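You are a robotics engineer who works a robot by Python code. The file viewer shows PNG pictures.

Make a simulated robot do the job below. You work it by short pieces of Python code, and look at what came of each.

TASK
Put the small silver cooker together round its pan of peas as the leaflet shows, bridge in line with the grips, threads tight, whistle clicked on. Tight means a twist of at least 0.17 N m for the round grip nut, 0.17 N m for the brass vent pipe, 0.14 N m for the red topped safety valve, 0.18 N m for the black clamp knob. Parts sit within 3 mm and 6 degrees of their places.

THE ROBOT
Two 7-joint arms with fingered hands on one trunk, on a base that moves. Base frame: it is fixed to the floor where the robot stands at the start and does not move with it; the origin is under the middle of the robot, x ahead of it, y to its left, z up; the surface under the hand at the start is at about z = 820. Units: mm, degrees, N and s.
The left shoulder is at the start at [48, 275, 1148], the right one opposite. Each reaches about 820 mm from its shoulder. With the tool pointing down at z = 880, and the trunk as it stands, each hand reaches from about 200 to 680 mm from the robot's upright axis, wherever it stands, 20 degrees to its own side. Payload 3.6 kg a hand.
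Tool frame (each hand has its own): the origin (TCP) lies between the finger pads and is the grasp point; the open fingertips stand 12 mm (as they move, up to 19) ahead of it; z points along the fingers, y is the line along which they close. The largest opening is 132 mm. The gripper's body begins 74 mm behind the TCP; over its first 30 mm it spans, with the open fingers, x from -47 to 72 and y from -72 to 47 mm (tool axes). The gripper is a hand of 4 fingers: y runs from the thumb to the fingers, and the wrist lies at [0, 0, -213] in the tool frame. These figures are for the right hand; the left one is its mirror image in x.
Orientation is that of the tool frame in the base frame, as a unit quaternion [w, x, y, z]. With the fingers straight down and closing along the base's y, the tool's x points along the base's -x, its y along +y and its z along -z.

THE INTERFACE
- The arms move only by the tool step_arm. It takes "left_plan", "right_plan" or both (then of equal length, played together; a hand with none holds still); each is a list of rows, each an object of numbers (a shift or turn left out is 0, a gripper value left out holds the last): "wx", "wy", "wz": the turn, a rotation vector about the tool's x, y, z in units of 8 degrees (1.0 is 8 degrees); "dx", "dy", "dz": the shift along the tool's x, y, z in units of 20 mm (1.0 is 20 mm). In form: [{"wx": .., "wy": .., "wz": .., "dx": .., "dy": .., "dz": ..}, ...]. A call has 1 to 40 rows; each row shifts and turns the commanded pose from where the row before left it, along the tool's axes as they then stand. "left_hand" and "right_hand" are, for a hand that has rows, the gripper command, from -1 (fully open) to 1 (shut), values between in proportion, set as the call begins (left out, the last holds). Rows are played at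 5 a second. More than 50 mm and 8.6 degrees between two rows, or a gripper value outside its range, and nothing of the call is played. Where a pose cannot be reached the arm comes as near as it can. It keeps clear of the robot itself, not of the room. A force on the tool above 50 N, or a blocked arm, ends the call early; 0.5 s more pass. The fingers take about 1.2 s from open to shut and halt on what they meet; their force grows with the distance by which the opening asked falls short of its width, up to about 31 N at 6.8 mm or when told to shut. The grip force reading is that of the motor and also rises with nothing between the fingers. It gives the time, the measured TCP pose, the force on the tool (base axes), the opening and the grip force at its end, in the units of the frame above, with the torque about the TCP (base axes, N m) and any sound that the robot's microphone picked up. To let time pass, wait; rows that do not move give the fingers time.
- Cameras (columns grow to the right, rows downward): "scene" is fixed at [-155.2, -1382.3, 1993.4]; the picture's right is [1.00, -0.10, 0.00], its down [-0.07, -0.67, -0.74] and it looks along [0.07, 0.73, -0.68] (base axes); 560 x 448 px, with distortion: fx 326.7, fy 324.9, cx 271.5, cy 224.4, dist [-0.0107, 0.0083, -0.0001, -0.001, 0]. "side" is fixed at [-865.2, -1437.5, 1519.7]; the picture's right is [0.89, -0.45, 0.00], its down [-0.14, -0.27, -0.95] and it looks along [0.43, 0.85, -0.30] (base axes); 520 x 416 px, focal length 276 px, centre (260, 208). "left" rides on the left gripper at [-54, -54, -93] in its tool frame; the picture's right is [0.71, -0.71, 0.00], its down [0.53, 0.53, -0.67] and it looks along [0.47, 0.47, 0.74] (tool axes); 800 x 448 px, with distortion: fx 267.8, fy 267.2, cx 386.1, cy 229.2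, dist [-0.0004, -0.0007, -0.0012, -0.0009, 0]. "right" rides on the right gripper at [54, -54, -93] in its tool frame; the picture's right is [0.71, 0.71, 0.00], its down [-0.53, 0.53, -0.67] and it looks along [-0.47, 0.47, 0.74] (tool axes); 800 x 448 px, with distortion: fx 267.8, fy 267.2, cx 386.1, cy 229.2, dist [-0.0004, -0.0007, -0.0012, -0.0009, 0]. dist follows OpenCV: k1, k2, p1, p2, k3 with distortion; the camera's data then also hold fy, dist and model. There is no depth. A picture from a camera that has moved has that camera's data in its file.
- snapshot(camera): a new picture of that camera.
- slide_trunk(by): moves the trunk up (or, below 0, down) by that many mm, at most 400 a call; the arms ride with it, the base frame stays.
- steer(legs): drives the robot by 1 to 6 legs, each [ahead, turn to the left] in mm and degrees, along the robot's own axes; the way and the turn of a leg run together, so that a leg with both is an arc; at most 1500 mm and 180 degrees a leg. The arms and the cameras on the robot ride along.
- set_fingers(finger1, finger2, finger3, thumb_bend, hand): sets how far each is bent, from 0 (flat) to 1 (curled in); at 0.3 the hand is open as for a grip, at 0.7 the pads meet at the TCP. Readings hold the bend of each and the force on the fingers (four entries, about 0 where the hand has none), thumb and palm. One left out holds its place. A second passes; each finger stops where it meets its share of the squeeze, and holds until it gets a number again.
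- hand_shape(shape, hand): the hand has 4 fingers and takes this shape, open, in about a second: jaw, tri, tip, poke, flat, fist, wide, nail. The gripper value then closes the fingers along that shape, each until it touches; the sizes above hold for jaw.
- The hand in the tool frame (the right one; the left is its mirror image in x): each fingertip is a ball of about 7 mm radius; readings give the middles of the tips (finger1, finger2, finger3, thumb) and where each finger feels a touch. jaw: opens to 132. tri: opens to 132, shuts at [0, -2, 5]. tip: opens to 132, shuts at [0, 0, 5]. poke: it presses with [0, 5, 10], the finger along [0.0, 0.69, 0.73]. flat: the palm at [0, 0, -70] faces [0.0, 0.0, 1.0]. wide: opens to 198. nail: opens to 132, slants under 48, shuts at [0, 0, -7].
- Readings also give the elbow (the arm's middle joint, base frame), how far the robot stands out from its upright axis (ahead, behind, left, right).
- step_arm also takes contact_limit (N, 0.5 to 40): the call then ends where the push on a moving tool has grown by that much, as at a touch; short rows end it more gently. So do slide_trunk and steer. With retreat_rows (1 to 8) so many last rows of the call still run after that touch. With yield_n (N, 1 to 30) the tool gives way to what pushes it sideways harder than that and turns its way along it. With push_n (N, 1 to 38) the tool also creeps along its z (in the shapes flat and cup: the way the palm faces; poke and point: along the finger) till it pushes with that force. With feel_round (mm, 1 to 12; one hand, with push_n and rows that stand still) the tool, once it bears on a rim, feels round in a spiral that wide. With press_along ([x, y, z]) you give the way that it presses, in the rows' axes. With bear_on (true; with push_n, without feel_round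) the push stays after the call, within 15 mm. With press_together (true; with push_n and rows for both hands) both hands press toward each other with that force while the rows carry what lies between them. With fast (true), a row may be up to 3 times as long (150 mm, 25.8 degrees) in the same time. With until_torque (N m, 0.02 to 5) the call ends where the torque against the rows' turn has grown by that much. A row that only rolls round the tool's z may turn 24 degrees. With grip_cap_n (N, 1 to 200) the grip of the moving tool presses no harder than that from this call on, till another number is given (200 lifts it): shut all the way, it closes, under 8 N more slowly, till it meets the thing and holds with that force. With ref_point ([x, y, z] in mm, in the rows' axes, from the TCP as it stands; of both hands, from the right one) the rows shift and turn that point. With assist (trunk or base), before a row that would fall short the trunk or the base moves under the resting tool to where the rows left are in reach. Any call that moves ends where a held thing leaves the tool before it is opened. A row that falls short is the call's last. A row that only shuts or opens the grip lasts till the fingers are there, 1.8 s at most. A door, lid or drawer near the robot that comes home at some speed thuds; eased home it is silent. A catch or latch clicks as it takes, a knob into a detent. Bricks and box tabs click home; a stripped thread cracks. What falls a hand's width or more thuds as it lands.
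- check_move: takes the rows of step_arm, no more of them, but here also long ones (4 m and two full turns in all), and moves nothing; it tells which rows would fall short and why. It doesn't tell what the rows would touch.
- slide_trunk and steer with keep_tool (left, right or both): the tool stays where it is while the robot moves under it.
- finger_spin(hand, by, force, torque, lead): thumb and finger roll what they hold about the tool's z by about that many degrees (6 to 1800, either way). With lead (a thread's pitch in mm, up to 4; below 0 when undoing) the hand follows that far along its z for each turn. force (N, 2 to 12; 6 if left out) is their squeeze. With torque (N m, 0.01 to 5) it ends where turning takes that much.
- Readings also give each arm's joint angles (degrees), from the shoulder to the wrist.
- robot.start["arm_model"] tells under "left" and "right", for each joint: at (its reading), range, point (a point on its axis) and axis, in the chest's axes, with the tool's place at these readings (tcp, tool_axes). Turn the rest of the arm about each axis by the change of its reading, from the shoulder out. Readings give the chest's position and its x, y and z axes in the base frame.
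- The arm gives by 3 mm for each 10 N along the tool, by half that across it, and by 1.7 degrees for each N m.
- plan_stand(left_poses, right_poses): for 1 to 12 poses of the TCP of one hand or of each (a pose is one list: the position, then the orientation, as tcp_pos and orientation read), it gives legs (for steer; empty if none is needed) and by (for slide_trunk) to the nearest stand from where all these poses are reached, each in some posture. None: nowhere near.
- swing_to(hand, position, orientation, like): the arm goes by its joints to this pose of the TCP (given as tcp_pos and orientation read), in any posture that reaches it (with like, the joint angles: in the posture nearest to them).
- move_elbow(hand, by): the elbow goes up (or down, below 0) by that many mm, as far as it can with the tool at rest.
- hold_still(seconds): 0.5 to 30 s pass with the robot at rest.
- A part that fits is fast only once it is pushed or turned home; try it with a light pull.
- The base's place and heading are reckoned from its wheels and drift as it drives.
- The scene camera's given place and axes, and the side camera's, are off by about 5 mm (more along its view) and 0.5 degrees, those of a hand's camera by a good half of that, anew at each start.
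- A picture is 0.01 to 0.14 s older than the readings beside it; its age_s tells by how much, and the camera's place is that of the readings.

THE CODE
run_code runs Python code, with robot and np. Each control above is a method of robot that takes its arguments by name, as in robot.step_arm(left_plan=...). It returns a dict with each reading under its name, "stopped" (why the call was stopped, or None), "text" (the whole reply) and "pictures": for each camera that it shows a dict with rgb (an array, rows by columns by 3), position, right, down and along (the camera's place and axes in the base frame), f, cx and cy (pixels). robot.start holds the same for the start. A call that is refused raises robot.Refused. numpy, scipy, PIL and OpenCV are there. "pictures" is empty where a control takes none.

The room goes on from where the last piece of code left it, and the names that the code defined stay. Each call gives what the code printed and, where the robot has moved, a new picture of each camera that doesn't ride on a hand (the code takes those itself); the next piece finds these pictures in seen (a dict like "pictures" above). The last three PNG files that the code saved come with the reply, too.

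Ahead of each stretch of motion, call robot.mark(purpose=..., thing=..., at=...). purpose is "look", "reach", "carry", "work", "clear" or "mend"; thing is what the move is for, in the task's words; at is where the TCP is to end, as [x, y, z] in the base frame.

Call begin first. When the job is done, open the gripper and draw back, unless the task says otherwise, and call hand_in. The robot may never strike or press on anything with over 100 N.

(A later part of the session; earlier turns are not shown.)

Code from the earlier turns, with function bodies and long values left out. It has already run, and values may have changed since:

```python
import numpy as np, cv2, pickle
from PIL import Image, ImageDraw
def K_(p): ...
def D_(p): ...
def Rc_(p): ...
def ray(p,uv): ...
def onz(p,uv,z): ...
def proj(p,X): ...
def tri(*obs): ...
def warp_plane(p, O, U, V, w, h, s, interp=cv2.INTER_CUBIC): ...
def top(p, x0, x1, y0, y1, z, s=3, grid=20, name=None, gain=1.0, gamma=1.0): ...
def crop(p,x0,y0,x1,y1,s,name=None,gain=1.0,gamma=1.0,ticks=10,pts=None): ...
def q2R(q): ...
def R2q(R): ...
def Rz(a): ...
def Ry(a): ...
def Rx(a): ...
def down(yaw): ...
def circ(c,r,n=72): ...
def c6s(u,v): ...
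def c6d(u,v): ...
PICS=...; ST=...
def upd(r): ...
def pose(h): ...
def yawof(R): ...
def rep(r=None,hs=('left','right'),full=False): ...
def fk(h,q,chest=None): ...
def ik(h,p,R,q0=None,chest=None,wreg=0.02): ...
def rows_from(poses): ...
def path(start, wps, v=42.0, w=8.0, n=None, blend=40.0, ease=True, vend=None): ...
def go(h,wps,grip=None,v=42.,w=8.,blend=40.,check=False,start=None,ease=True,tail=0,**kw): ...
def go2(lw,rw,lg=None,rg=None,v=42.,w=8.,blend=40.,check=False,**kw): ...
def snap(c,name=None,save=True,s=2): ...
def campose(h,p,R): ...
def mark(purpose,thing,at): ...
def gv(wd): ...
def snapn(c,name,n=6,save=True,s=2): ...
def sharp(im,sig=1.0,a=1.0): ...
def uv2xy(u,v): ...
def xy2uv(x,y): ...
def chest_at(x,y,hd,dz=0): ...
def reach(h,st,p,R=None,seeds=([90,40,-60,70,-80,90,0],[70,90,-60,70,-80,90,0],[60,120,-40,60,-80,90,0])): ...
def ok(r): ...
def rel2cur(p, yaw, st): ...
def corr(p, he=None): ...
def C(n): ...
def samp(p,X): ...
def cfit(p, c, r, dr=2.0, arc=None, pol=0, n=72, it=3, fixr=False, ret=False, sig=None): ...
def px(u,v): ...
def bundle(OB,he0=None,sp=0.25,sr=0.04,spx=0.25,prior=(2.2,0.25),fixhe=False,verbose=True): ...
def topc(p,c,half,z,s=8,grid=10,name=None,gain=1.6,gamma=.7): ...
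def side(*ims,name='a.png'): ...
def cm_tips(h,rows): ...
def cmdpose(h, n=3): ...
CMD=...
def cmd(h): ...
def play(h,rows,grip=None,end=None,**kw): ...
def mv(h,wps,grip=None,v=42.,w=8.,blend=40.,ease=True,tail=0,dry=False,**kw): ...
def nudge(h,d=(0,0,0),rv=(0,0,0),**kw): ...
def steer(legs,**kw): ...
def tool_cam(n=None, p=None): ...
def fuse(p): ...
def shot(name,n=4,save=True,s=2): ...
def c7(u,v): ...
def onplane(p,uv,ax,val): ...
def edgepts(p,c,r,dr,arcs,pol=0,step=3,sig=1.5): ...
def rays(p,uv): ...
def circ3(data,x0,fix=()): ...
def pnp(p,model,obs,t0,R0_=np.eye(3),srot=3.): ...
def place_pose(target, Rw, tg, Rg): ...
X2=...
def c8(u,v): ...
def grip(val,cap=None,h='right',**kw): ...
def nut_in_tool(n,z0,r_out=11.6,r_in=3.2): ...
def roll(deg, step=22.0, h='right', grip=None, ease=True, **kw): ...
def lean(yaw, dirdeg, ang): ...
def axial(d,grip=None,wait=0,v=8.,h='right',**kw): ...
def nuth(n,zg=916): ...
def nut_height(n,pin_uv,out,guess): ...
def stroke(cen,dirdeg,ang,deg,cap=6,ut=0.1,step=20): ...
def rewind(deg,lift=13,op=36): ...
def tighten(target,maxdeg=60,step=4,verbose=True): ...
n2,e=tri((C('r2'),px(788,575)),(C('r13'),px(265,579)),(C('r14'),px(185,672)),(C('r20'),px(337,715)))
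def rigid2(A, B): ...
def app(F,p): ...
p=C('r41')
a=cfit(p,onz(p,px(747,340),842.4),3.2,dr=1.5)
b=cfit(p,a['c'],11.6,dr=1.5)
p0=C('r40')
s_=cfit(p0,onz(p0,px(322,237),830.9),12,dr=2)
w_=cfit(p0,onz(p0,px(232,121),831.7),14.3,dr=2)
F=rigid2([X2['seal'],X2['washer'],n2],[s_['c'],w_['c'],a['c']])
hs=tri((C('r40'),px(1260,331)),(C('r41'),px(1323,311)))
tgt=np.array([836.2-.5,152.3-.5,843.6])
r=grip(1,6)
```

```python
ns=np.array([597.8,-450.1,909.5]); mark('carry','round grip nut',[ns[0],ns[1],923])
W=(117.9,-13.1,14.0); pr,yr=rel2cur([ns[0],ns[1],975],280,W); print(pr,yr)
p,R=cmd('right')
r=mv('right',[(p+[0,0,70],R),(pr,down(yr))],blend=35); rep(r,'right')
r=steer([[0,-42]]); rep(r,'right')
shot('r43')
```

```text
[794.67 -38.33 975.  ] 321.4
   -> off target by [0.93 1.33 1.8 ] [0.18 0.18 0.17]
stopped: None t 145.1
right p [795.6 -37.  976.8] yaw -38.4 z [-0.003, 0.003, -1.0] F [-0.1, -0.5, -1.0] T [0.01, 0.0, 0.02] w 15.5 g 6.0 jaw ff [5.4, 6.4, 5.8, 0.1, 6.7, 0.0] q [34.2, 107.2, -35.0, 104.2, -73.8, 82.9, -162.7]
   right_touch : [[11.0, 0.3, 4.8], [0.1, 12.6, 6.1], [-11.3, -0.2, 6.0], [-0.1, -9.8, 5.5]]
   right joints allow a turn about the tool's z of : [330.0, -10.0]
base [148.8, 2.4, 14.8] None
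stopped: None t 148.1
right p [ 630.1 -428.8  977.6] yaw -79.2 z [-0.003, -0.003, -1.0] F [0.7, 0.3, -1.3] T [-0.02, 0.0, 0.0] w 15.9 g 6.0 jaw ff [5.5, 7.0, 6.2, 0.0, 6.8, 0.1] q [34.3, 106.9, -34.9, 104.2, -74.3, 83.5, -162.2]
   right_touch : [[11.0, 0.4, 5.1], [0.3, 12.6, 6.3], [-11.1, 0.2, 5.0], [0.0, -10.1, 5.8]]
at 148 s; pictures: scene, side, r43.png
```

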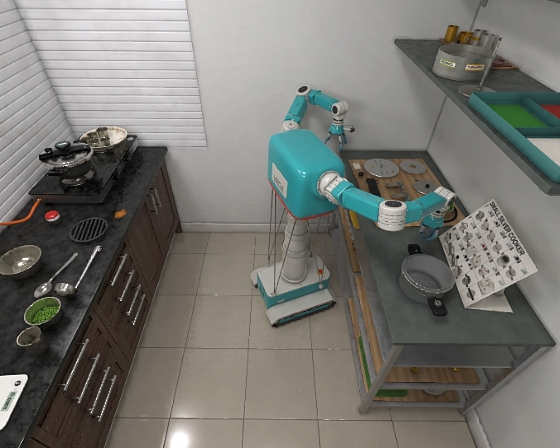

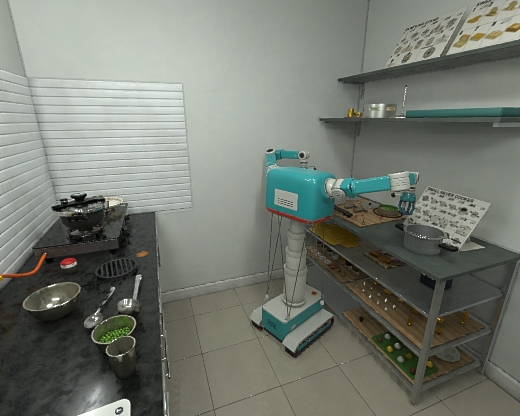

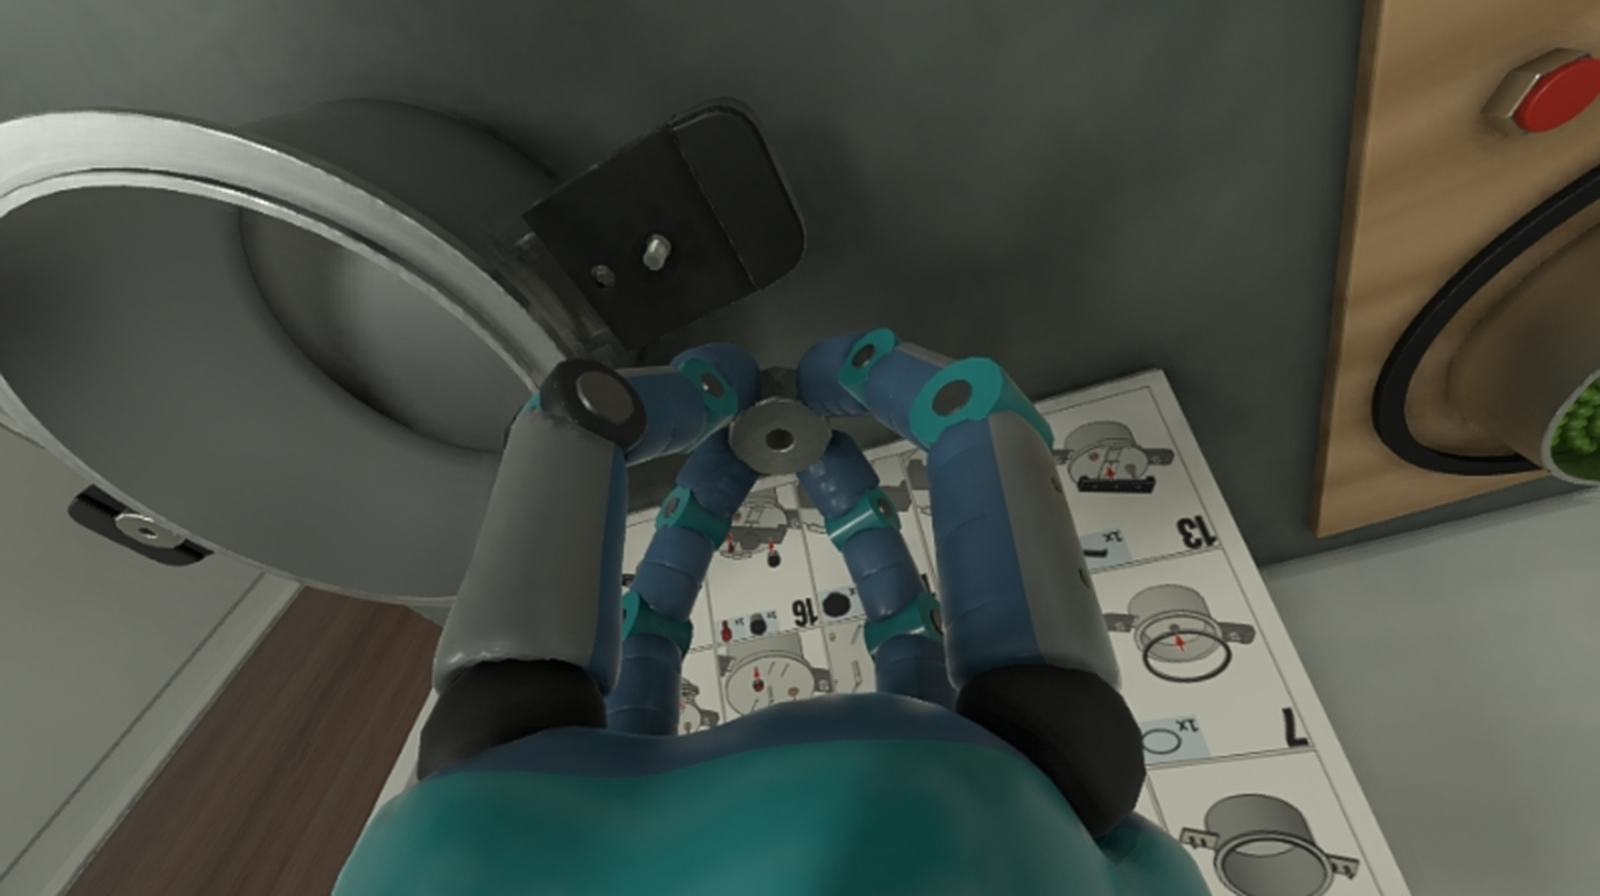

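```python
crop(PICS['r43'],285,100,355,160,14,'a.png',gain=1.8,gamma=.7,ticks=5)
p=C('r43'); s=onz(p,px(652.5,260),909.5); pin=onz(p,px(602,272),897.5); fnut=cfit(p,onz(p,px(147,530),912.3),3.2,dr=2)['c']; print(s,pin,fnut,np.linalg.norm((s-fnut)[:2]),np.degrees(np.arctan2(*(s-fnut)[1::-1])))
r=mv('right',[([s[0],s[1],953],down(282))],v=25); rep(r,'right')
shot('r44'); print(PICS['r44']['tp'][0]-CMD['right'][0])
crop(PICS['r44'],330,130,450,250,10,'b.png',gain=1.6,gamma=.7,ticks=5)
```

```text
[ 597.24 -452.02  909.5 ] [ 593.16 -473.64  897.5 ] [ 559.36 -730.26  912.3 ] 280.81105135823213 82.2466003919558
   -> off target by [-0.04 -0.58 -0.9 ] [ 0.18 -0.14 -0.14]
stopped: None t 149.0
right p [ 597.2 -452.6  952.1] yaw -78.1 z [0.003, 0.003, -1.0] F [0.9, -0.2, -0.7] T [0.0, 0.01, -0.02] w 15.9 g 5.8 jaw ff [5.5, 6.9, 6.2, 0.0, 6.8, 0.1] q [27.7, 117.9, -41.7, 109.9, -67.9, 68.5, -168.9]
   right_touch : [[10.7, 0.0, 5.4], [0.0, 11.9, 5.3], [-11.2, -0.6, 4.7], [-0.9, -10.7, 5.7]]
   right joints allow a turn about the tool's z of : [360.0, 0.0]
[-0.28  0.13 -1.24]
at 149 s; pictures: scene, side, a.png, r44.png, b.png
```

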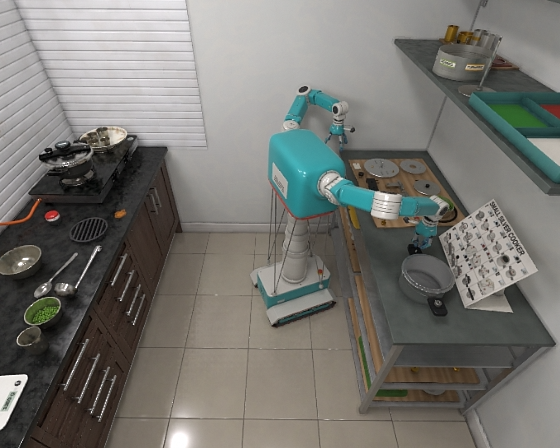

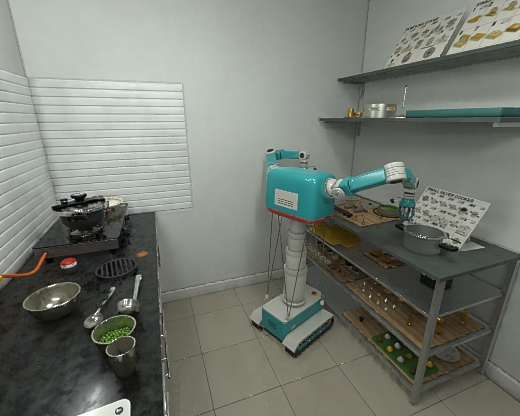

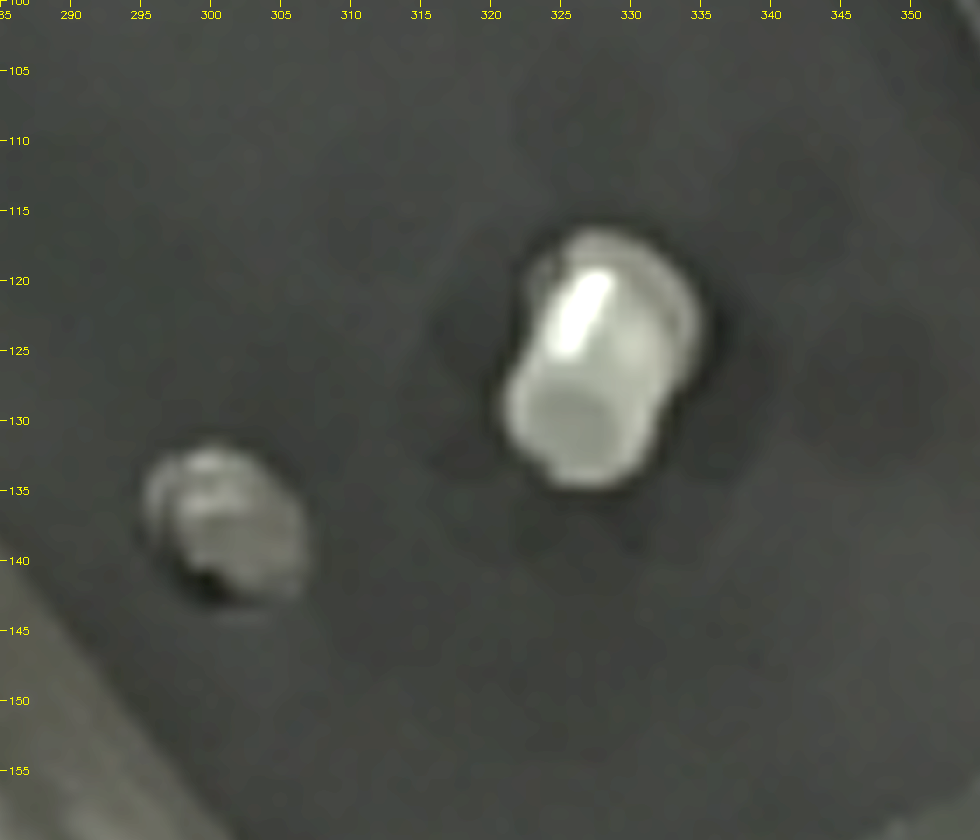

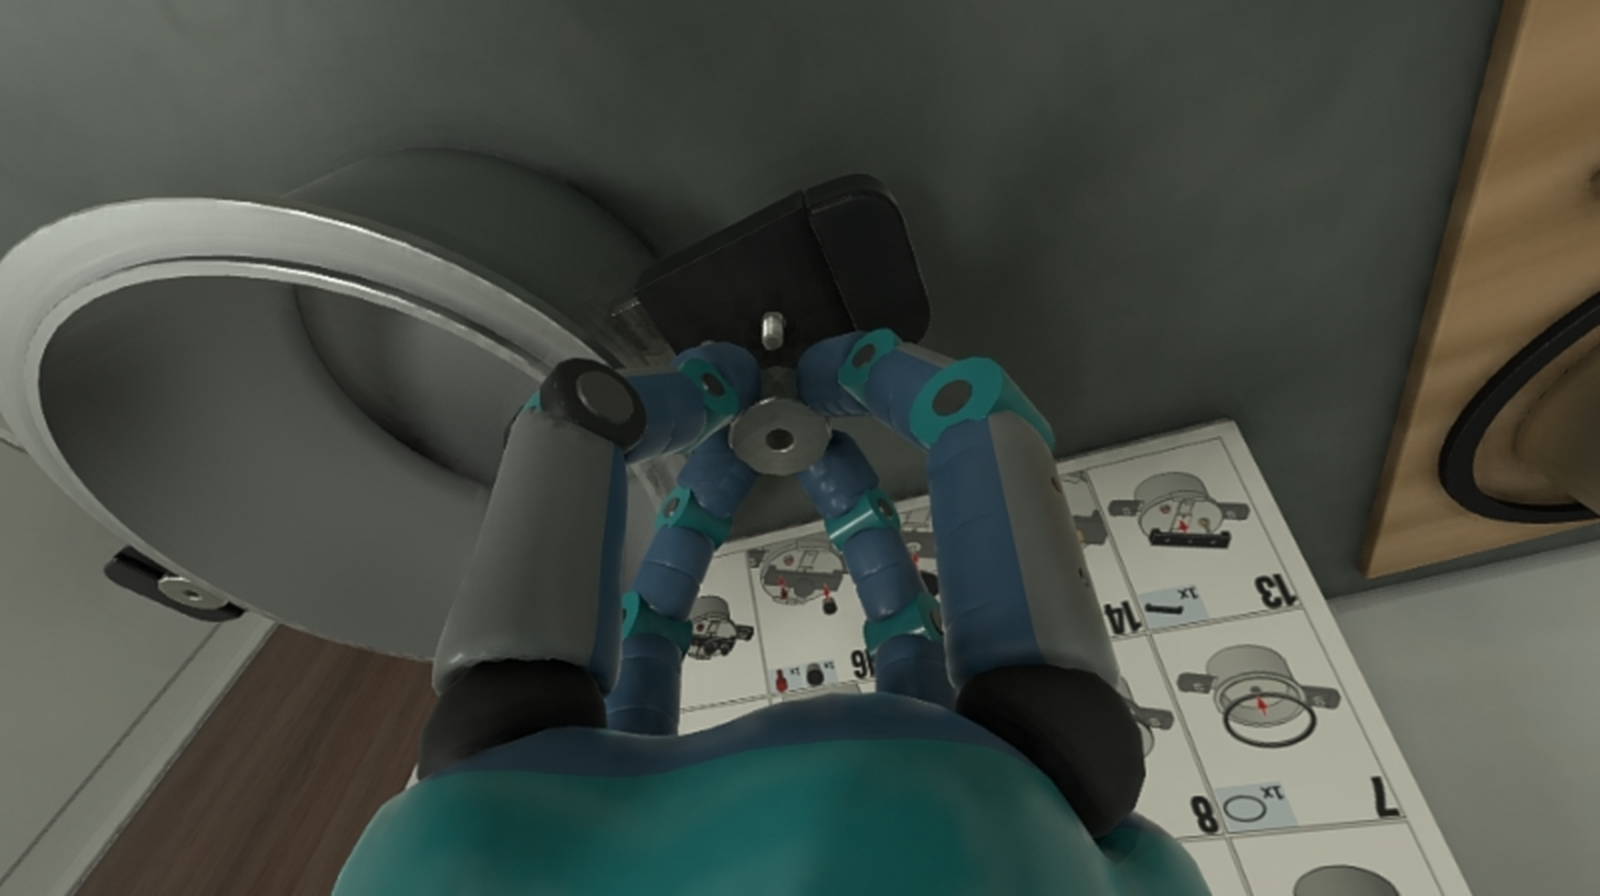

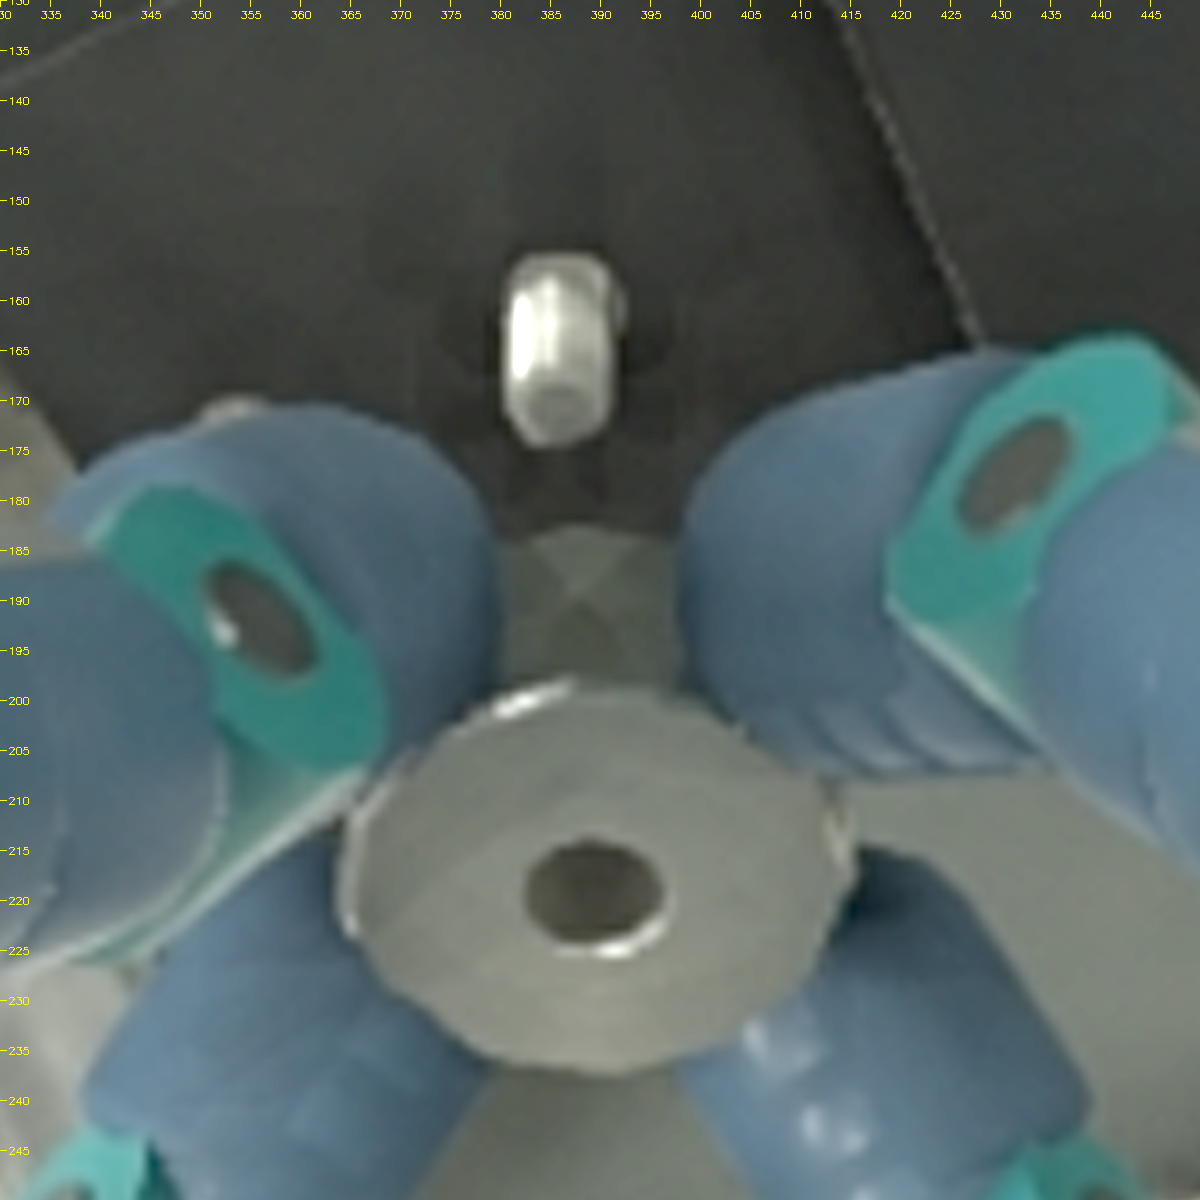

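```python
p=C('r44'); T=tool_cam('r44'); s=onz(p,(385.7,171.0),909.7); fn=cfit(T,[0,0,0.8],3.2,dr=1.5); t,R=PICS['r44']['tp']
err=(s-(t+R@fn['c']))[:2]; print(s,fn['c'],err)
c0_,R=cmd('right'); xy=c0_[:2]+err
r=mv('right',[([*xy,932],R),([*xy,912],R)],v=4,blend=3,ease=False,contact_limit=3); rep(r,'right'); print(ST['right_fingertips'])
shot('r45')
```

```text
[ 595.95 -452.47  909.7 ] [-0.39  1.06  0.8 ] [-2.14 -0.42]
   -> off target by [ 1.   -0.06  4.2 ] [ 0.11 -0.23  0.18]
stopped: stopped in row 11 (right hand): the force on the tool changed by as much as was asked; the commanded pose now lies on the row's line, as far along as the tool got t 151.8
right p [ 596.1 -452.5  916.2] yaw -77.8 z [0.004, 0.002, -1.0] F [2.1, -0.5, 0.2] T [-0.04, -0.06, -0.01] w 15.9 g 6.5 jaw ff [5.5, 6.7, 6.9, 0.0, 6.4, 0.0] q [25.3, 114.7, -43.3, 110.5, -72.2, 64.7, -167.4]
   right_touch : [[11.1, 0.0, 4.7], [-0.4, 12.3, 7.0], [-10.7, -0.1, 5.3], [0.1, -10.1, 5.1]]
   right joints allow a turn about the tool's z of : [340.0, 0.0]
   stopped in row 11 (right hand) : the force on the tool changed by as much as was asked; the commanded pose now lies on the row's line, as far along as the tool got
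[[15.7, -0.3, 5.1], [-0.4, 16.4, 5.7], [-15.0, 0.1, 5.5], [-0.3, -15.3, 5.2]]
at 152 s; pictures: scene, side, r45.png
```

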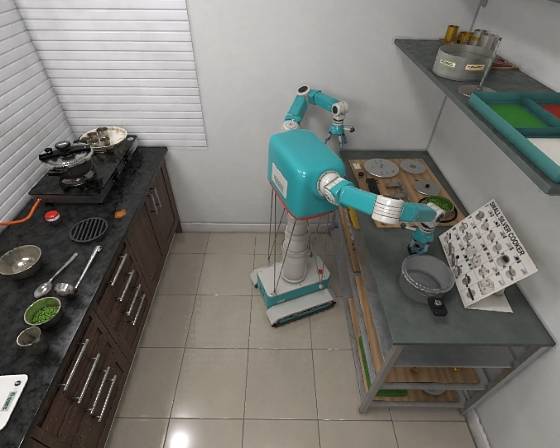

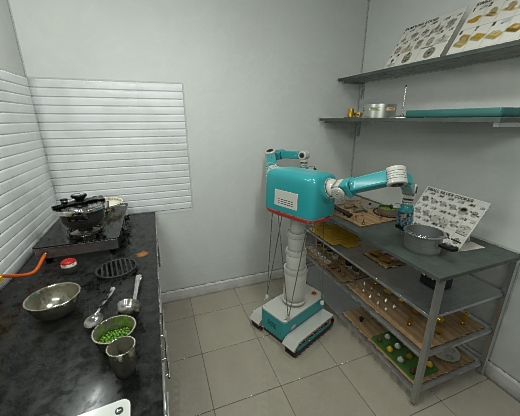

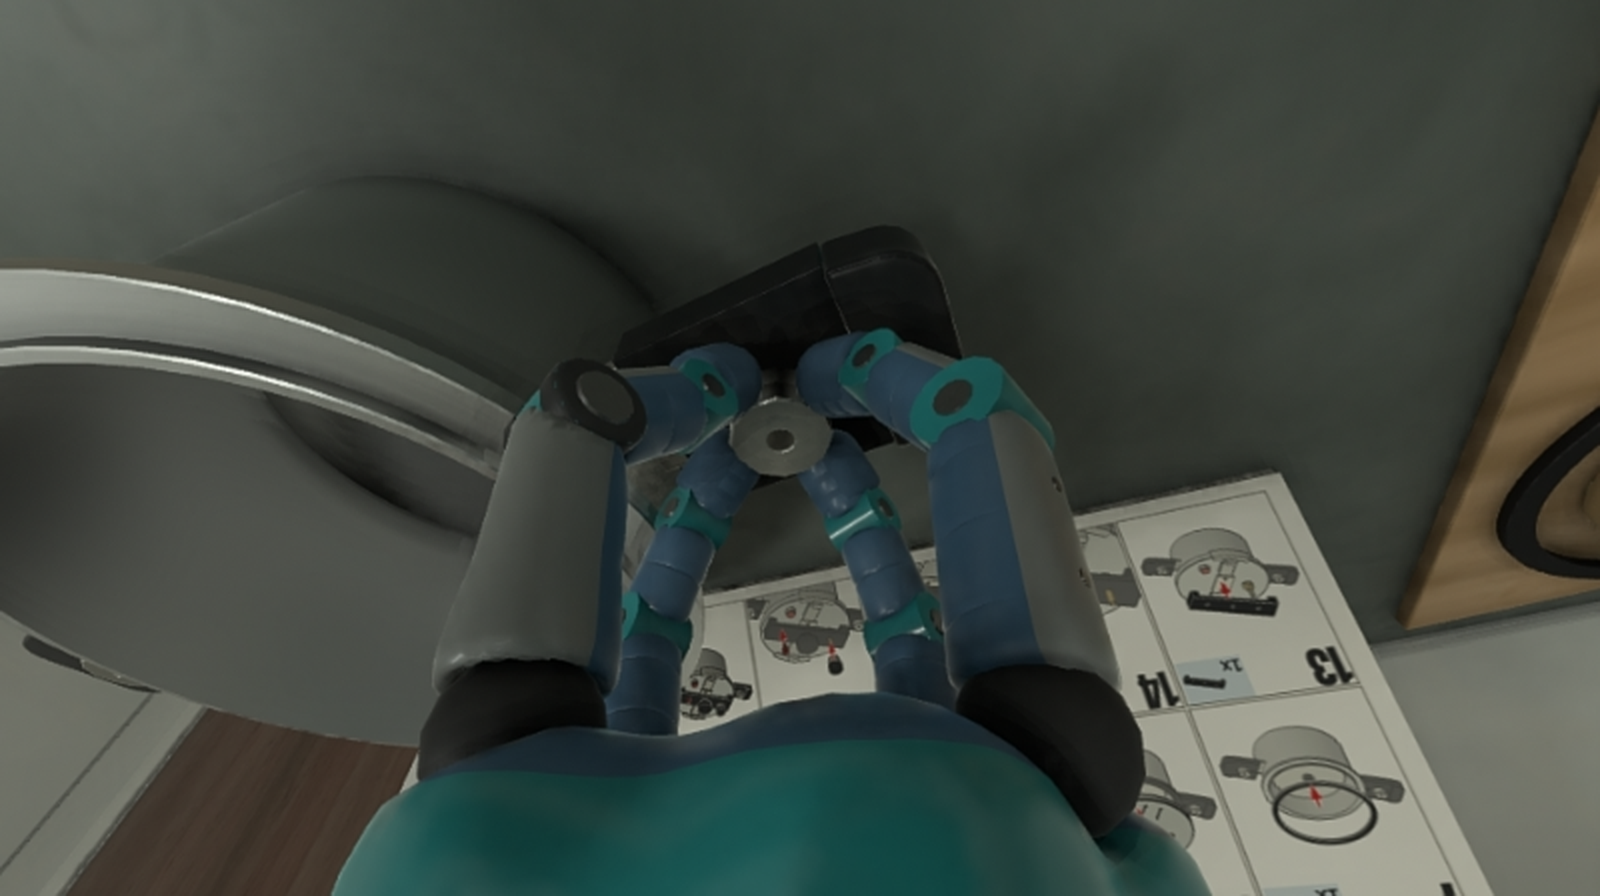

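```python
pc,Rc=cmd('right'); print(pc)
cen=np.array([pc[0]+.5,pc[1],911.3]); mark('work','round grip nut',cen+[0,0,5])
Rl=lean(282,82.2,4.5)
r=mv('right',[(cen-5*Rl[:,2],Rl)],w=2.5,ease=False); rep(r,'right')
r=roll(322,step=20,until_torque=0.1); rep(r,'right'); print(ST['right_fingertips'])
shot('r46')
```

```text
[ 595.13 -452.46  915.83]
   -> off target by [ 0.52 -0.03 -0.08] [0.22 0.18 0.26]
stopped: None t 152.7
right p [ 596.2 -452.1  916.2] yaw -77.7 z [-0.013, -0.074, -0.997] F [-0.1, 0.4, 0.3] T [0.04, 0.0, 0.01] w 16.0 g 5.9 jaw ff [6.2, 6.8, 6.4, 0.1, 6.7, 0.0] q [25.9, 112.2, -41.1, 111.5, -78.0, 70.0, -162.3]
   right_touch : [[11.3, -0.4, 4.9], [0.2, 11.9, 5.5], [-11.0, 0.2, 5.4], [-0.2, -10.0, 5.1]]
   right joints allow a turn about the tool's z of : [330.0, -10.0]
stopped: None t 156.8
right p [ 596.5 -452.1  915.7] yaw -40.1 z [-0.012, -0.074, -0.997] F [-1.4, -2.5, -1.6] T [0.0, 0.0, 0.0] w 16.4 g 6.1 jaw ff [4.8, 5.7, 5.9, 0.1, 5.7, 0.1] q [19.9, 112.2, -35.2, 111.4, -78.0, 69.7, 160.3]
   right_touch : [[11.5, 0.0, 5.1], [-0.2, 10.9, 5.9], [-11.0, 0.4, 3.9], [0.1, -11.6, 6.0]]
   right joints allow a turn about the tool's z of : [10.0, -330.0]
[[15.7, -0.3, 5.1], [0.3, 15.4, 6.7], [-14.8, 0.4, 6.0], [-0.6, -15.9, 6.0]]
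at 157 s; pictures: scene, side, r46.png
```

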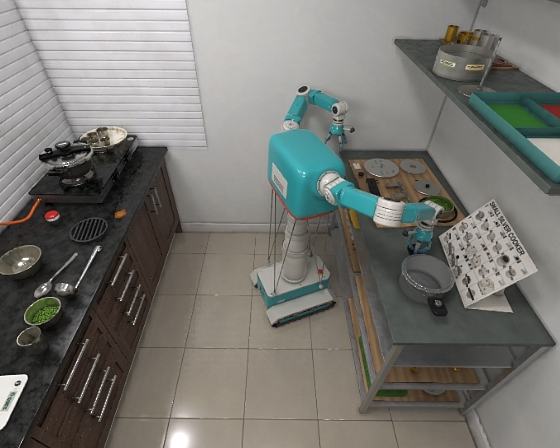

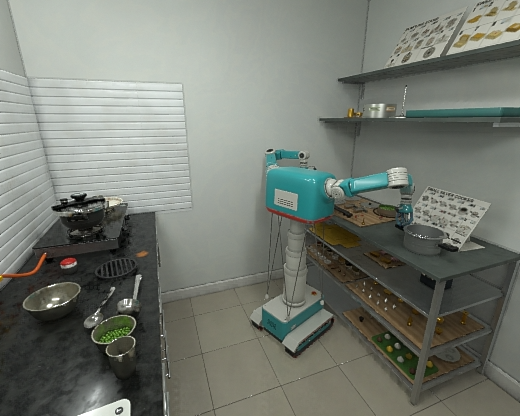

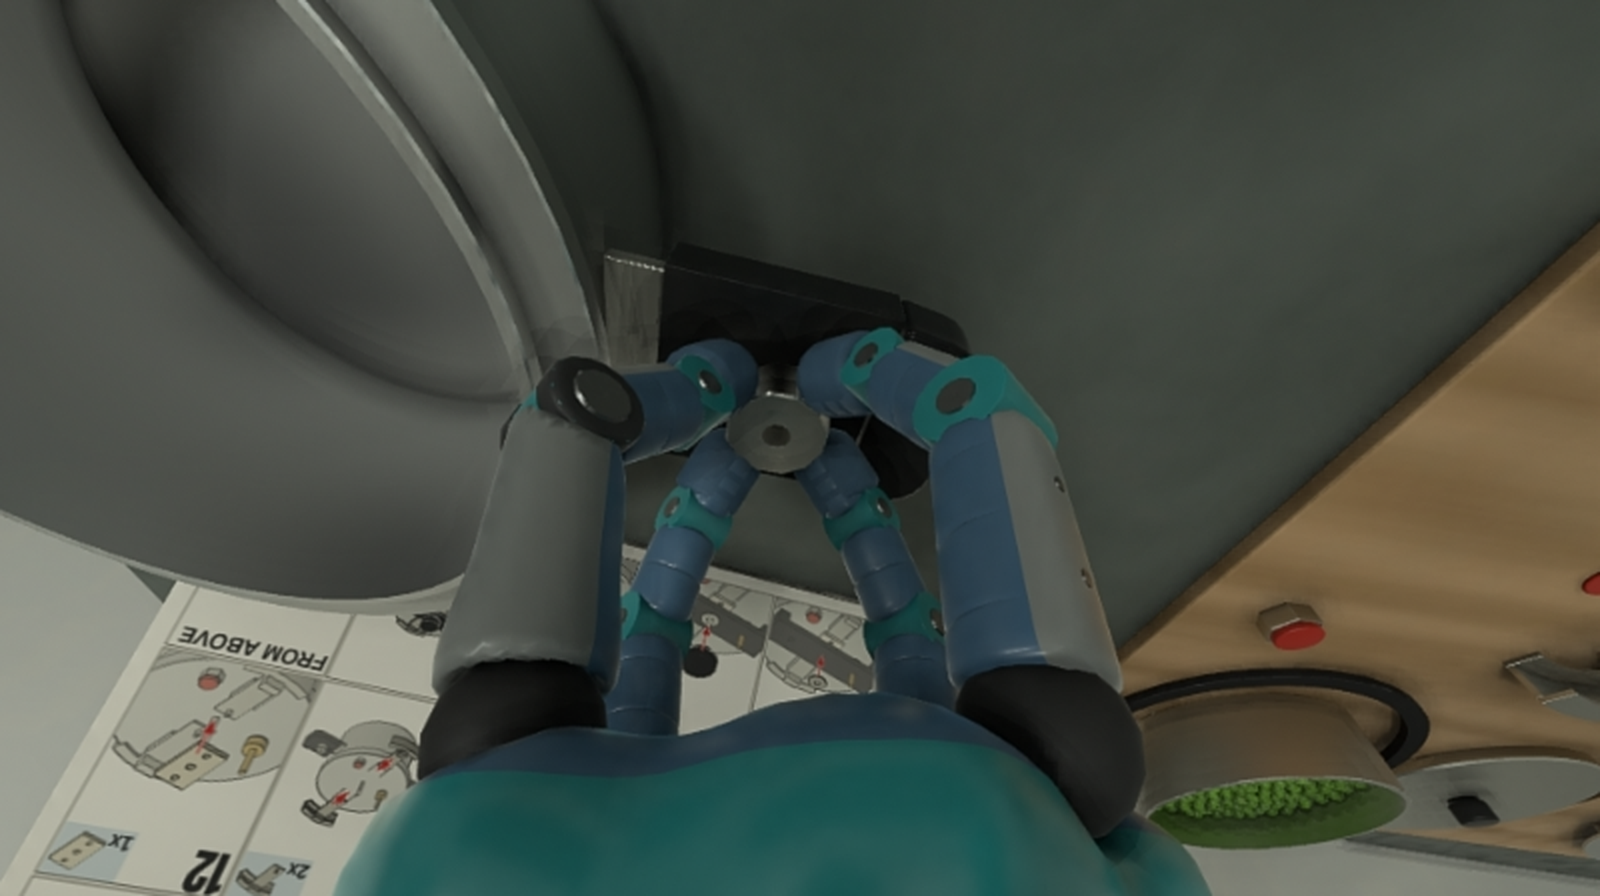

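```python
cxy=[cen[0]-.3,cen[1]-.3]
for i,(zc,st) in enumerate(((911.4,20),(910.5,20),(909.6,14))):
    rewind(322,lift=13,op=31); shot(f'r47_{i}',save=False)
    crop(PICS[f'r47_{i}'],340,140,440,250,5,f'n{i}.png',gain=1.8,gamma=.7,ticks=10)
    r=stroke([*cxy,zc],82.2,6,322,step=st)
    if r['stopped']: break
shot('r48',save=False)
side(*[np.array(Image.open(f'n{k}.png')) for k in range(i+1)],name='c.png'); Image.fromarray(PICS['r48']['rgb']).resize((1600,896)).save('r48.png')
```

```text
stopped: None t 162.4
right p [ 597.  -451.7  928.5] yaw -77.9 z [-0.01, -0.076, -0.997] F [0.7, -0.6, 0.3] T [-0.02, -0.02, 0.01] w 31.1 g 0.1 jaw ff [0.0, 0.1, 0.1, 0.1, 0.0, 0.0] q [22.6, 113.3, -36.2, 111.5, -76.7, 71.2, -162.3]
   right joints allow a turn about the tool's z of : [330.0, -10.0]
   -> off target by [0.7  1.14 0.23] [ 0.08 -0.04  0.23]
stopped: None t 164.4
right p [ 596.  -452.4  915.4] yaw -77.7 z [-0.014, -0.104, -0.994] F [-0.3, 0.1, -0.7] T [0.04, -0.01, -0.03] w 19.3 g 5.7 jaw ff [4.8, 5.4, 5.2, 0.1, 6.1, 0.1] q [21.9, 111.3, -36.2, 112.0, -80.2, 71.8, -160.2]
   left_mean force : [0.24, -0.21, -0.21]
   right_mean force : [0.04, 0.03, 0.88]
   right_touch : [[11.4, -1.3, 5.4], [0.8, 10.4, 5.3], [-12.8, 0.5, 5.1], [-1.2, -12.4, 4.5]]
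   right joints allow a turn about the tool's z of : [330.0, -10.0]
   tips [[16.1, 0.4, 5.4], [0.2, 15.5, 5.1], [-15.9, -0.1, 5.0], [-0.7, -15.2, 5.4]]
stopped: None t 168.5
right p [ 595.9 -452.7  915.4] yaw -40.0 z [-0.013, -0.099, -0.995] F [0.2, 1.5, -0.3] T [0.06, 0.0, 0.0] w 18.6 g 5.6 jaw ff [5.2, 5.9, 4.2, 0.0, 4.9, 0.0] q [17.6, 111.9, -32.4, 111.9, -79.6, 70.8, 161.6]
   right_touch : [[11.4, -0.1, 5.1], [0.2, 10.7, 4.2], [-10.9, 0.2, 5.5], [0.4, -11.0, 5.0]]
   right joints allow a turn about the tool's z of : [10.0, -330.0]
[[14.4, -0.1, 5.7], [-0.2, 15.7, 4.3], [-15.9, -0.1, 5.0], [-0.7, -15.2, 5.4]]
stopped: None t 173.9
right p [ 596.7 -451.8  930.3] yaw -77.9 z [-0.019, -0.106, -0.994] F [0.0, -0.3, -0.6] T [0.0, 0.01, -0.04] w 30.4 g 0.1 jaw ff [0.1, 0.1, 0.1, 0.0, 0.0, 0.0] q [19.9, 112.5, -32.5, 111.7, -78.3, 73.3, -160.8]
   right joints allow a turn about the tool's z of : [330.0, -10.0]
   -> off target by [-0.6   1.64  1.53] [-0.01  0.02 -0.1 ]
stopped: None t 175.9
right p [ 594.4 -454.1  914.9] yaw -78.2 z [-0.018, -0.104, -0.994] F [-0.4, -0.7, -0.1] T [0.02, 0.01, -0.01] w 20.1 g 4.0 jaw ff [4.0, 3.9, 3.8, 0.1, 4.3, 0.0] q [18.9, 111.1, -33.3, 111.6, -80.2, 72.0, -160.0]
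   left_mean force : [-0.08, -0.18, -0.05]
   right_mean force : [-0.24, 0.35, 1.08]
   right_touch : [[12.6, -1.1, 4.9], [0.9, 12.2, 4.8], [-11.7, 1.4, 3.9], [-0.5, -10.6, 5.4]]
   right joints allow a turn about the tool's z of : [330.0, -10.0]
   tips [[16.6, 0.6, 5.2], [-0.3, 15.8, 5.0], [-16.2, -0.3, 5.6], [-0.3, -15.6, 5.0]]
stopped: None t 180.0
right p [ 594.5 -453.7  915.4] yaw -40.1 z [-0.011, -0.1, -0.995] F [1.5, 0.0, 0.3] T [0.07, 0.0, -0.01] w 19.5 g 5.7 jaw ff [4.2, 4.2, 4.2, 0.0, 4.4, 0.1] q [15.2, 111.7, -29.9, 111.7, -79.6, 71.0, 161.7]
   right_touch : [[11.1, 0.0, 5.3], [-0.4, 11.7, 5.5], [-10.1, 0.2, 4.8], [-0.2, -10.8, 4.9]]
   right joints allow a turn about the tool's z of : [10.0, -330.0]
[[15.6, 0.7, 4.5], [-0.3, 15.8, 5.0], [-16.2, -0.3, 5.6], [-0.2, -14.5, 5.3]]
stopped: None t 185.8
right p [ 596.1 -452.3  928.2] yaw -77.8 z [-0.016, -0.103, -0.995] F [1.1, -0.2, 0.2] T [0.0, 0.01, -0.02] w 30.0 g 0.1 jaw ff [0.1, 0.1, 0.1, 0.0, 0.0, 0.1] q [18.1, 112.6, -31.0, 111.7, -78.3, 72.8, -160.9]
   right joints allow a turn about the tool's z of : [330.0, -10.0]
   -> off target by [-1.4   0.24  2.43] [-0.08 -0.06  0.03]
stopped: None t 187.7
right p [ 595.3 -453.5  913.1] yaw -77.9 z [-0.012, -0.101, -0.995] F [0.9, -0.7, -0.4] T [-0.02, 0.02, -0.01] w 17.7 g 6.0 jaw ff [5.6, 5.6, 5.5, 0.0, 5.5, 0.0] q [17.1, 111.4, -31.9, 111.7, -80.1, 71.3, -160.3]
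   left_mean force : [-0.02, -0.26, 0.02]
   right_mean force : [-0.06, 0.58, 1.38]
   right_touch : [[12.0, 0.0, 6.2], [1.0, 12.2, 5.3], [-11.4, 0.5, 4.6], [-1.5, -9.8, 4.8]]
   right joints allow a turn about the tool's z of : [330.0, -10.0]
   tips [[16.2, 0.5, 5.0], [-0.4, 16.6, 5.3], [-15.2, 0.8, 4.6], [0.0, -15.6, 5.4]]
stopped: stopped in row 15 (right hand): the torque grew by the amount asked; the commanded pose is now the measured one t 191.2
right p [ 595.3 -450.8  914.8] yaw 97.0 z [-0.016, -0.103, -0.995] F [1.0, -0.3, 1.3] T [0.05, -0.02, 0.02] w 18.5 g 6.6 jaw ff [5.8, 4.6, 5.6, 0.0, 5.7, 0.1] q [15.5, 111.0, -29.8, 111.5, -80.2, 71.9, 25.0]
   right_touch : [[12.1, 0.1, 4.9], [0.0, 11.0, 5.2], [-9.9, -0.4, 5.8], [0.2, -11.1, 5.6]]
   right joints allow a turn about the tool's z of : [140.0, -190.0]
   stopped in row 15 (right hand) : the torque grew by the amount asked; the commanded pose is now the measured one
[[16.2, 0.5, 5.0], [0.9, 16.0, 5.3], [-15.2, 0.8, 4.6], [0.5, -15.6, 5.3]]
at 191 s; pictures: scene, side, n2.png, c.png, r48.png
```

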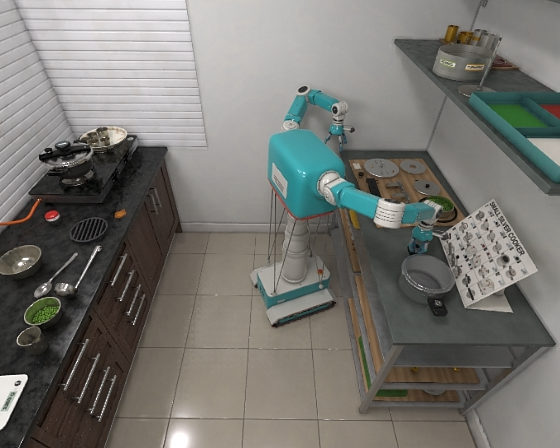

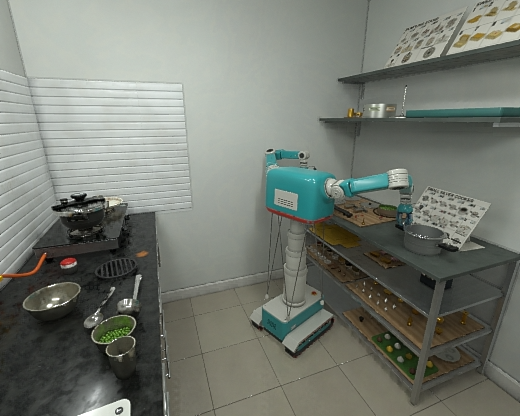

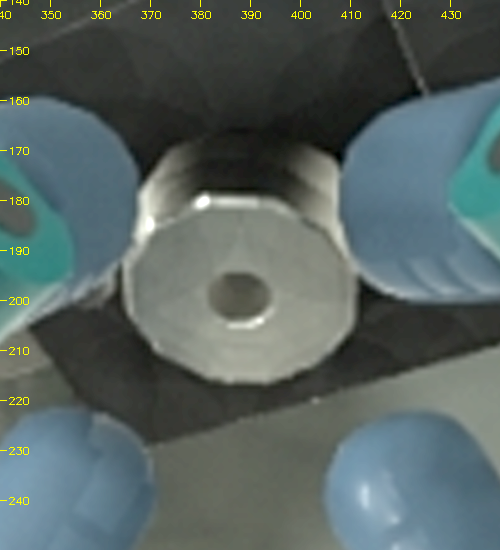

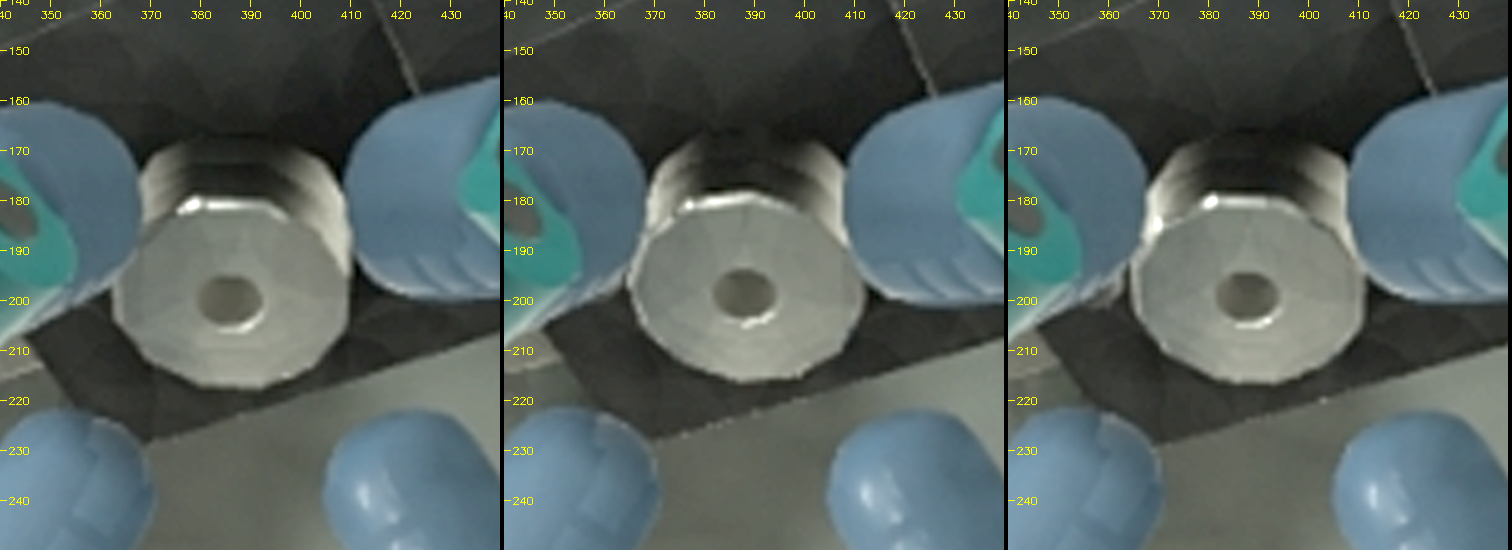

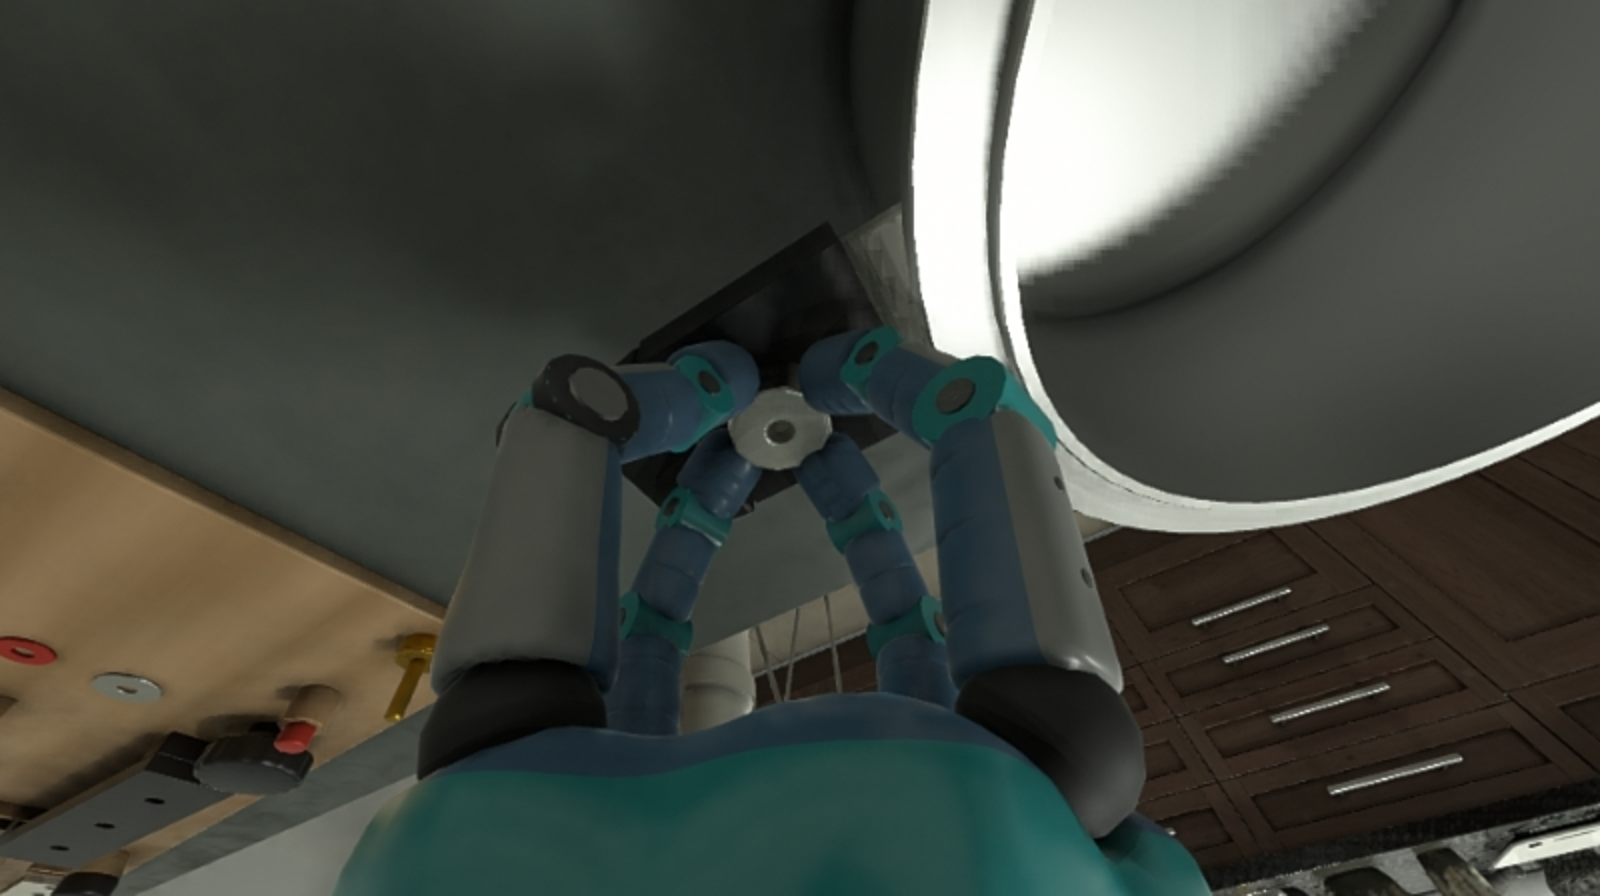

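```python
r=grip(1,10); print(cmd('right')[0])
log=tighten(0.24,maxdeg=28)
shot('r49')
```

```text
stopped: None t 191.9
right p [ 595.4 -450.7  914.4] yaw 97.0 z [-0.016, -0.103, -0.995] F [1.5, -1.7, 0.6] T [0.05, 0.0, 0.03] w 18.8 g 9.9 jaw ff [9.3, 7.4, 9.0, 0.0, 9.7, 0.1] q [15.5, 111.0, -29.8, 111.5, -80.3, 71.8, 25.1]
   left_mean force : [0.14, 0.12, 0.04]
   right_mean force : [1.23, -0.65, 0.64]
   right_touch : [[12.3, 0.0, 3.8], [-0.2, 11.0, 4.7], [-10.1, -0.1, 4.3], [-0.3, -10.7, 5.5]]
   right joints allow a turn about the tool's z of : [140.0, -190.0]
   tips [[16.2, 0.5, 5.0], [-0.5, 16.6, 3.9], [-14.2, 0.5, 4.7], [-0.4, -14.9, 4.7]]
[ 595.83 -452.15  914.15]
4 yaw 93.2 twist 0.150 T [0.06, 0.0, 0.15] F [1.9, 0.9, 0.7] ff [9.6, 7.8, 10.1, 0.1, 10.1, 0.0] None {}
8 yaw 89.3 twist 0.194 T [0.04, 0.04, 0.19] F [2.1, -0.1, 0.0] ff [10.1, 8.3, 9.8, 0.1, 10.0, 0.0] None {}
12 yaw 85.2 twist 0.242 T [0.02, 0.03, 0.24] F [1.6, -1.0, -0.1] ff [11.7, 8.0, 9.5, 0.1, 10.1, 0.1] None {}
at 194 s; pictures: scene, side, r49.png
```

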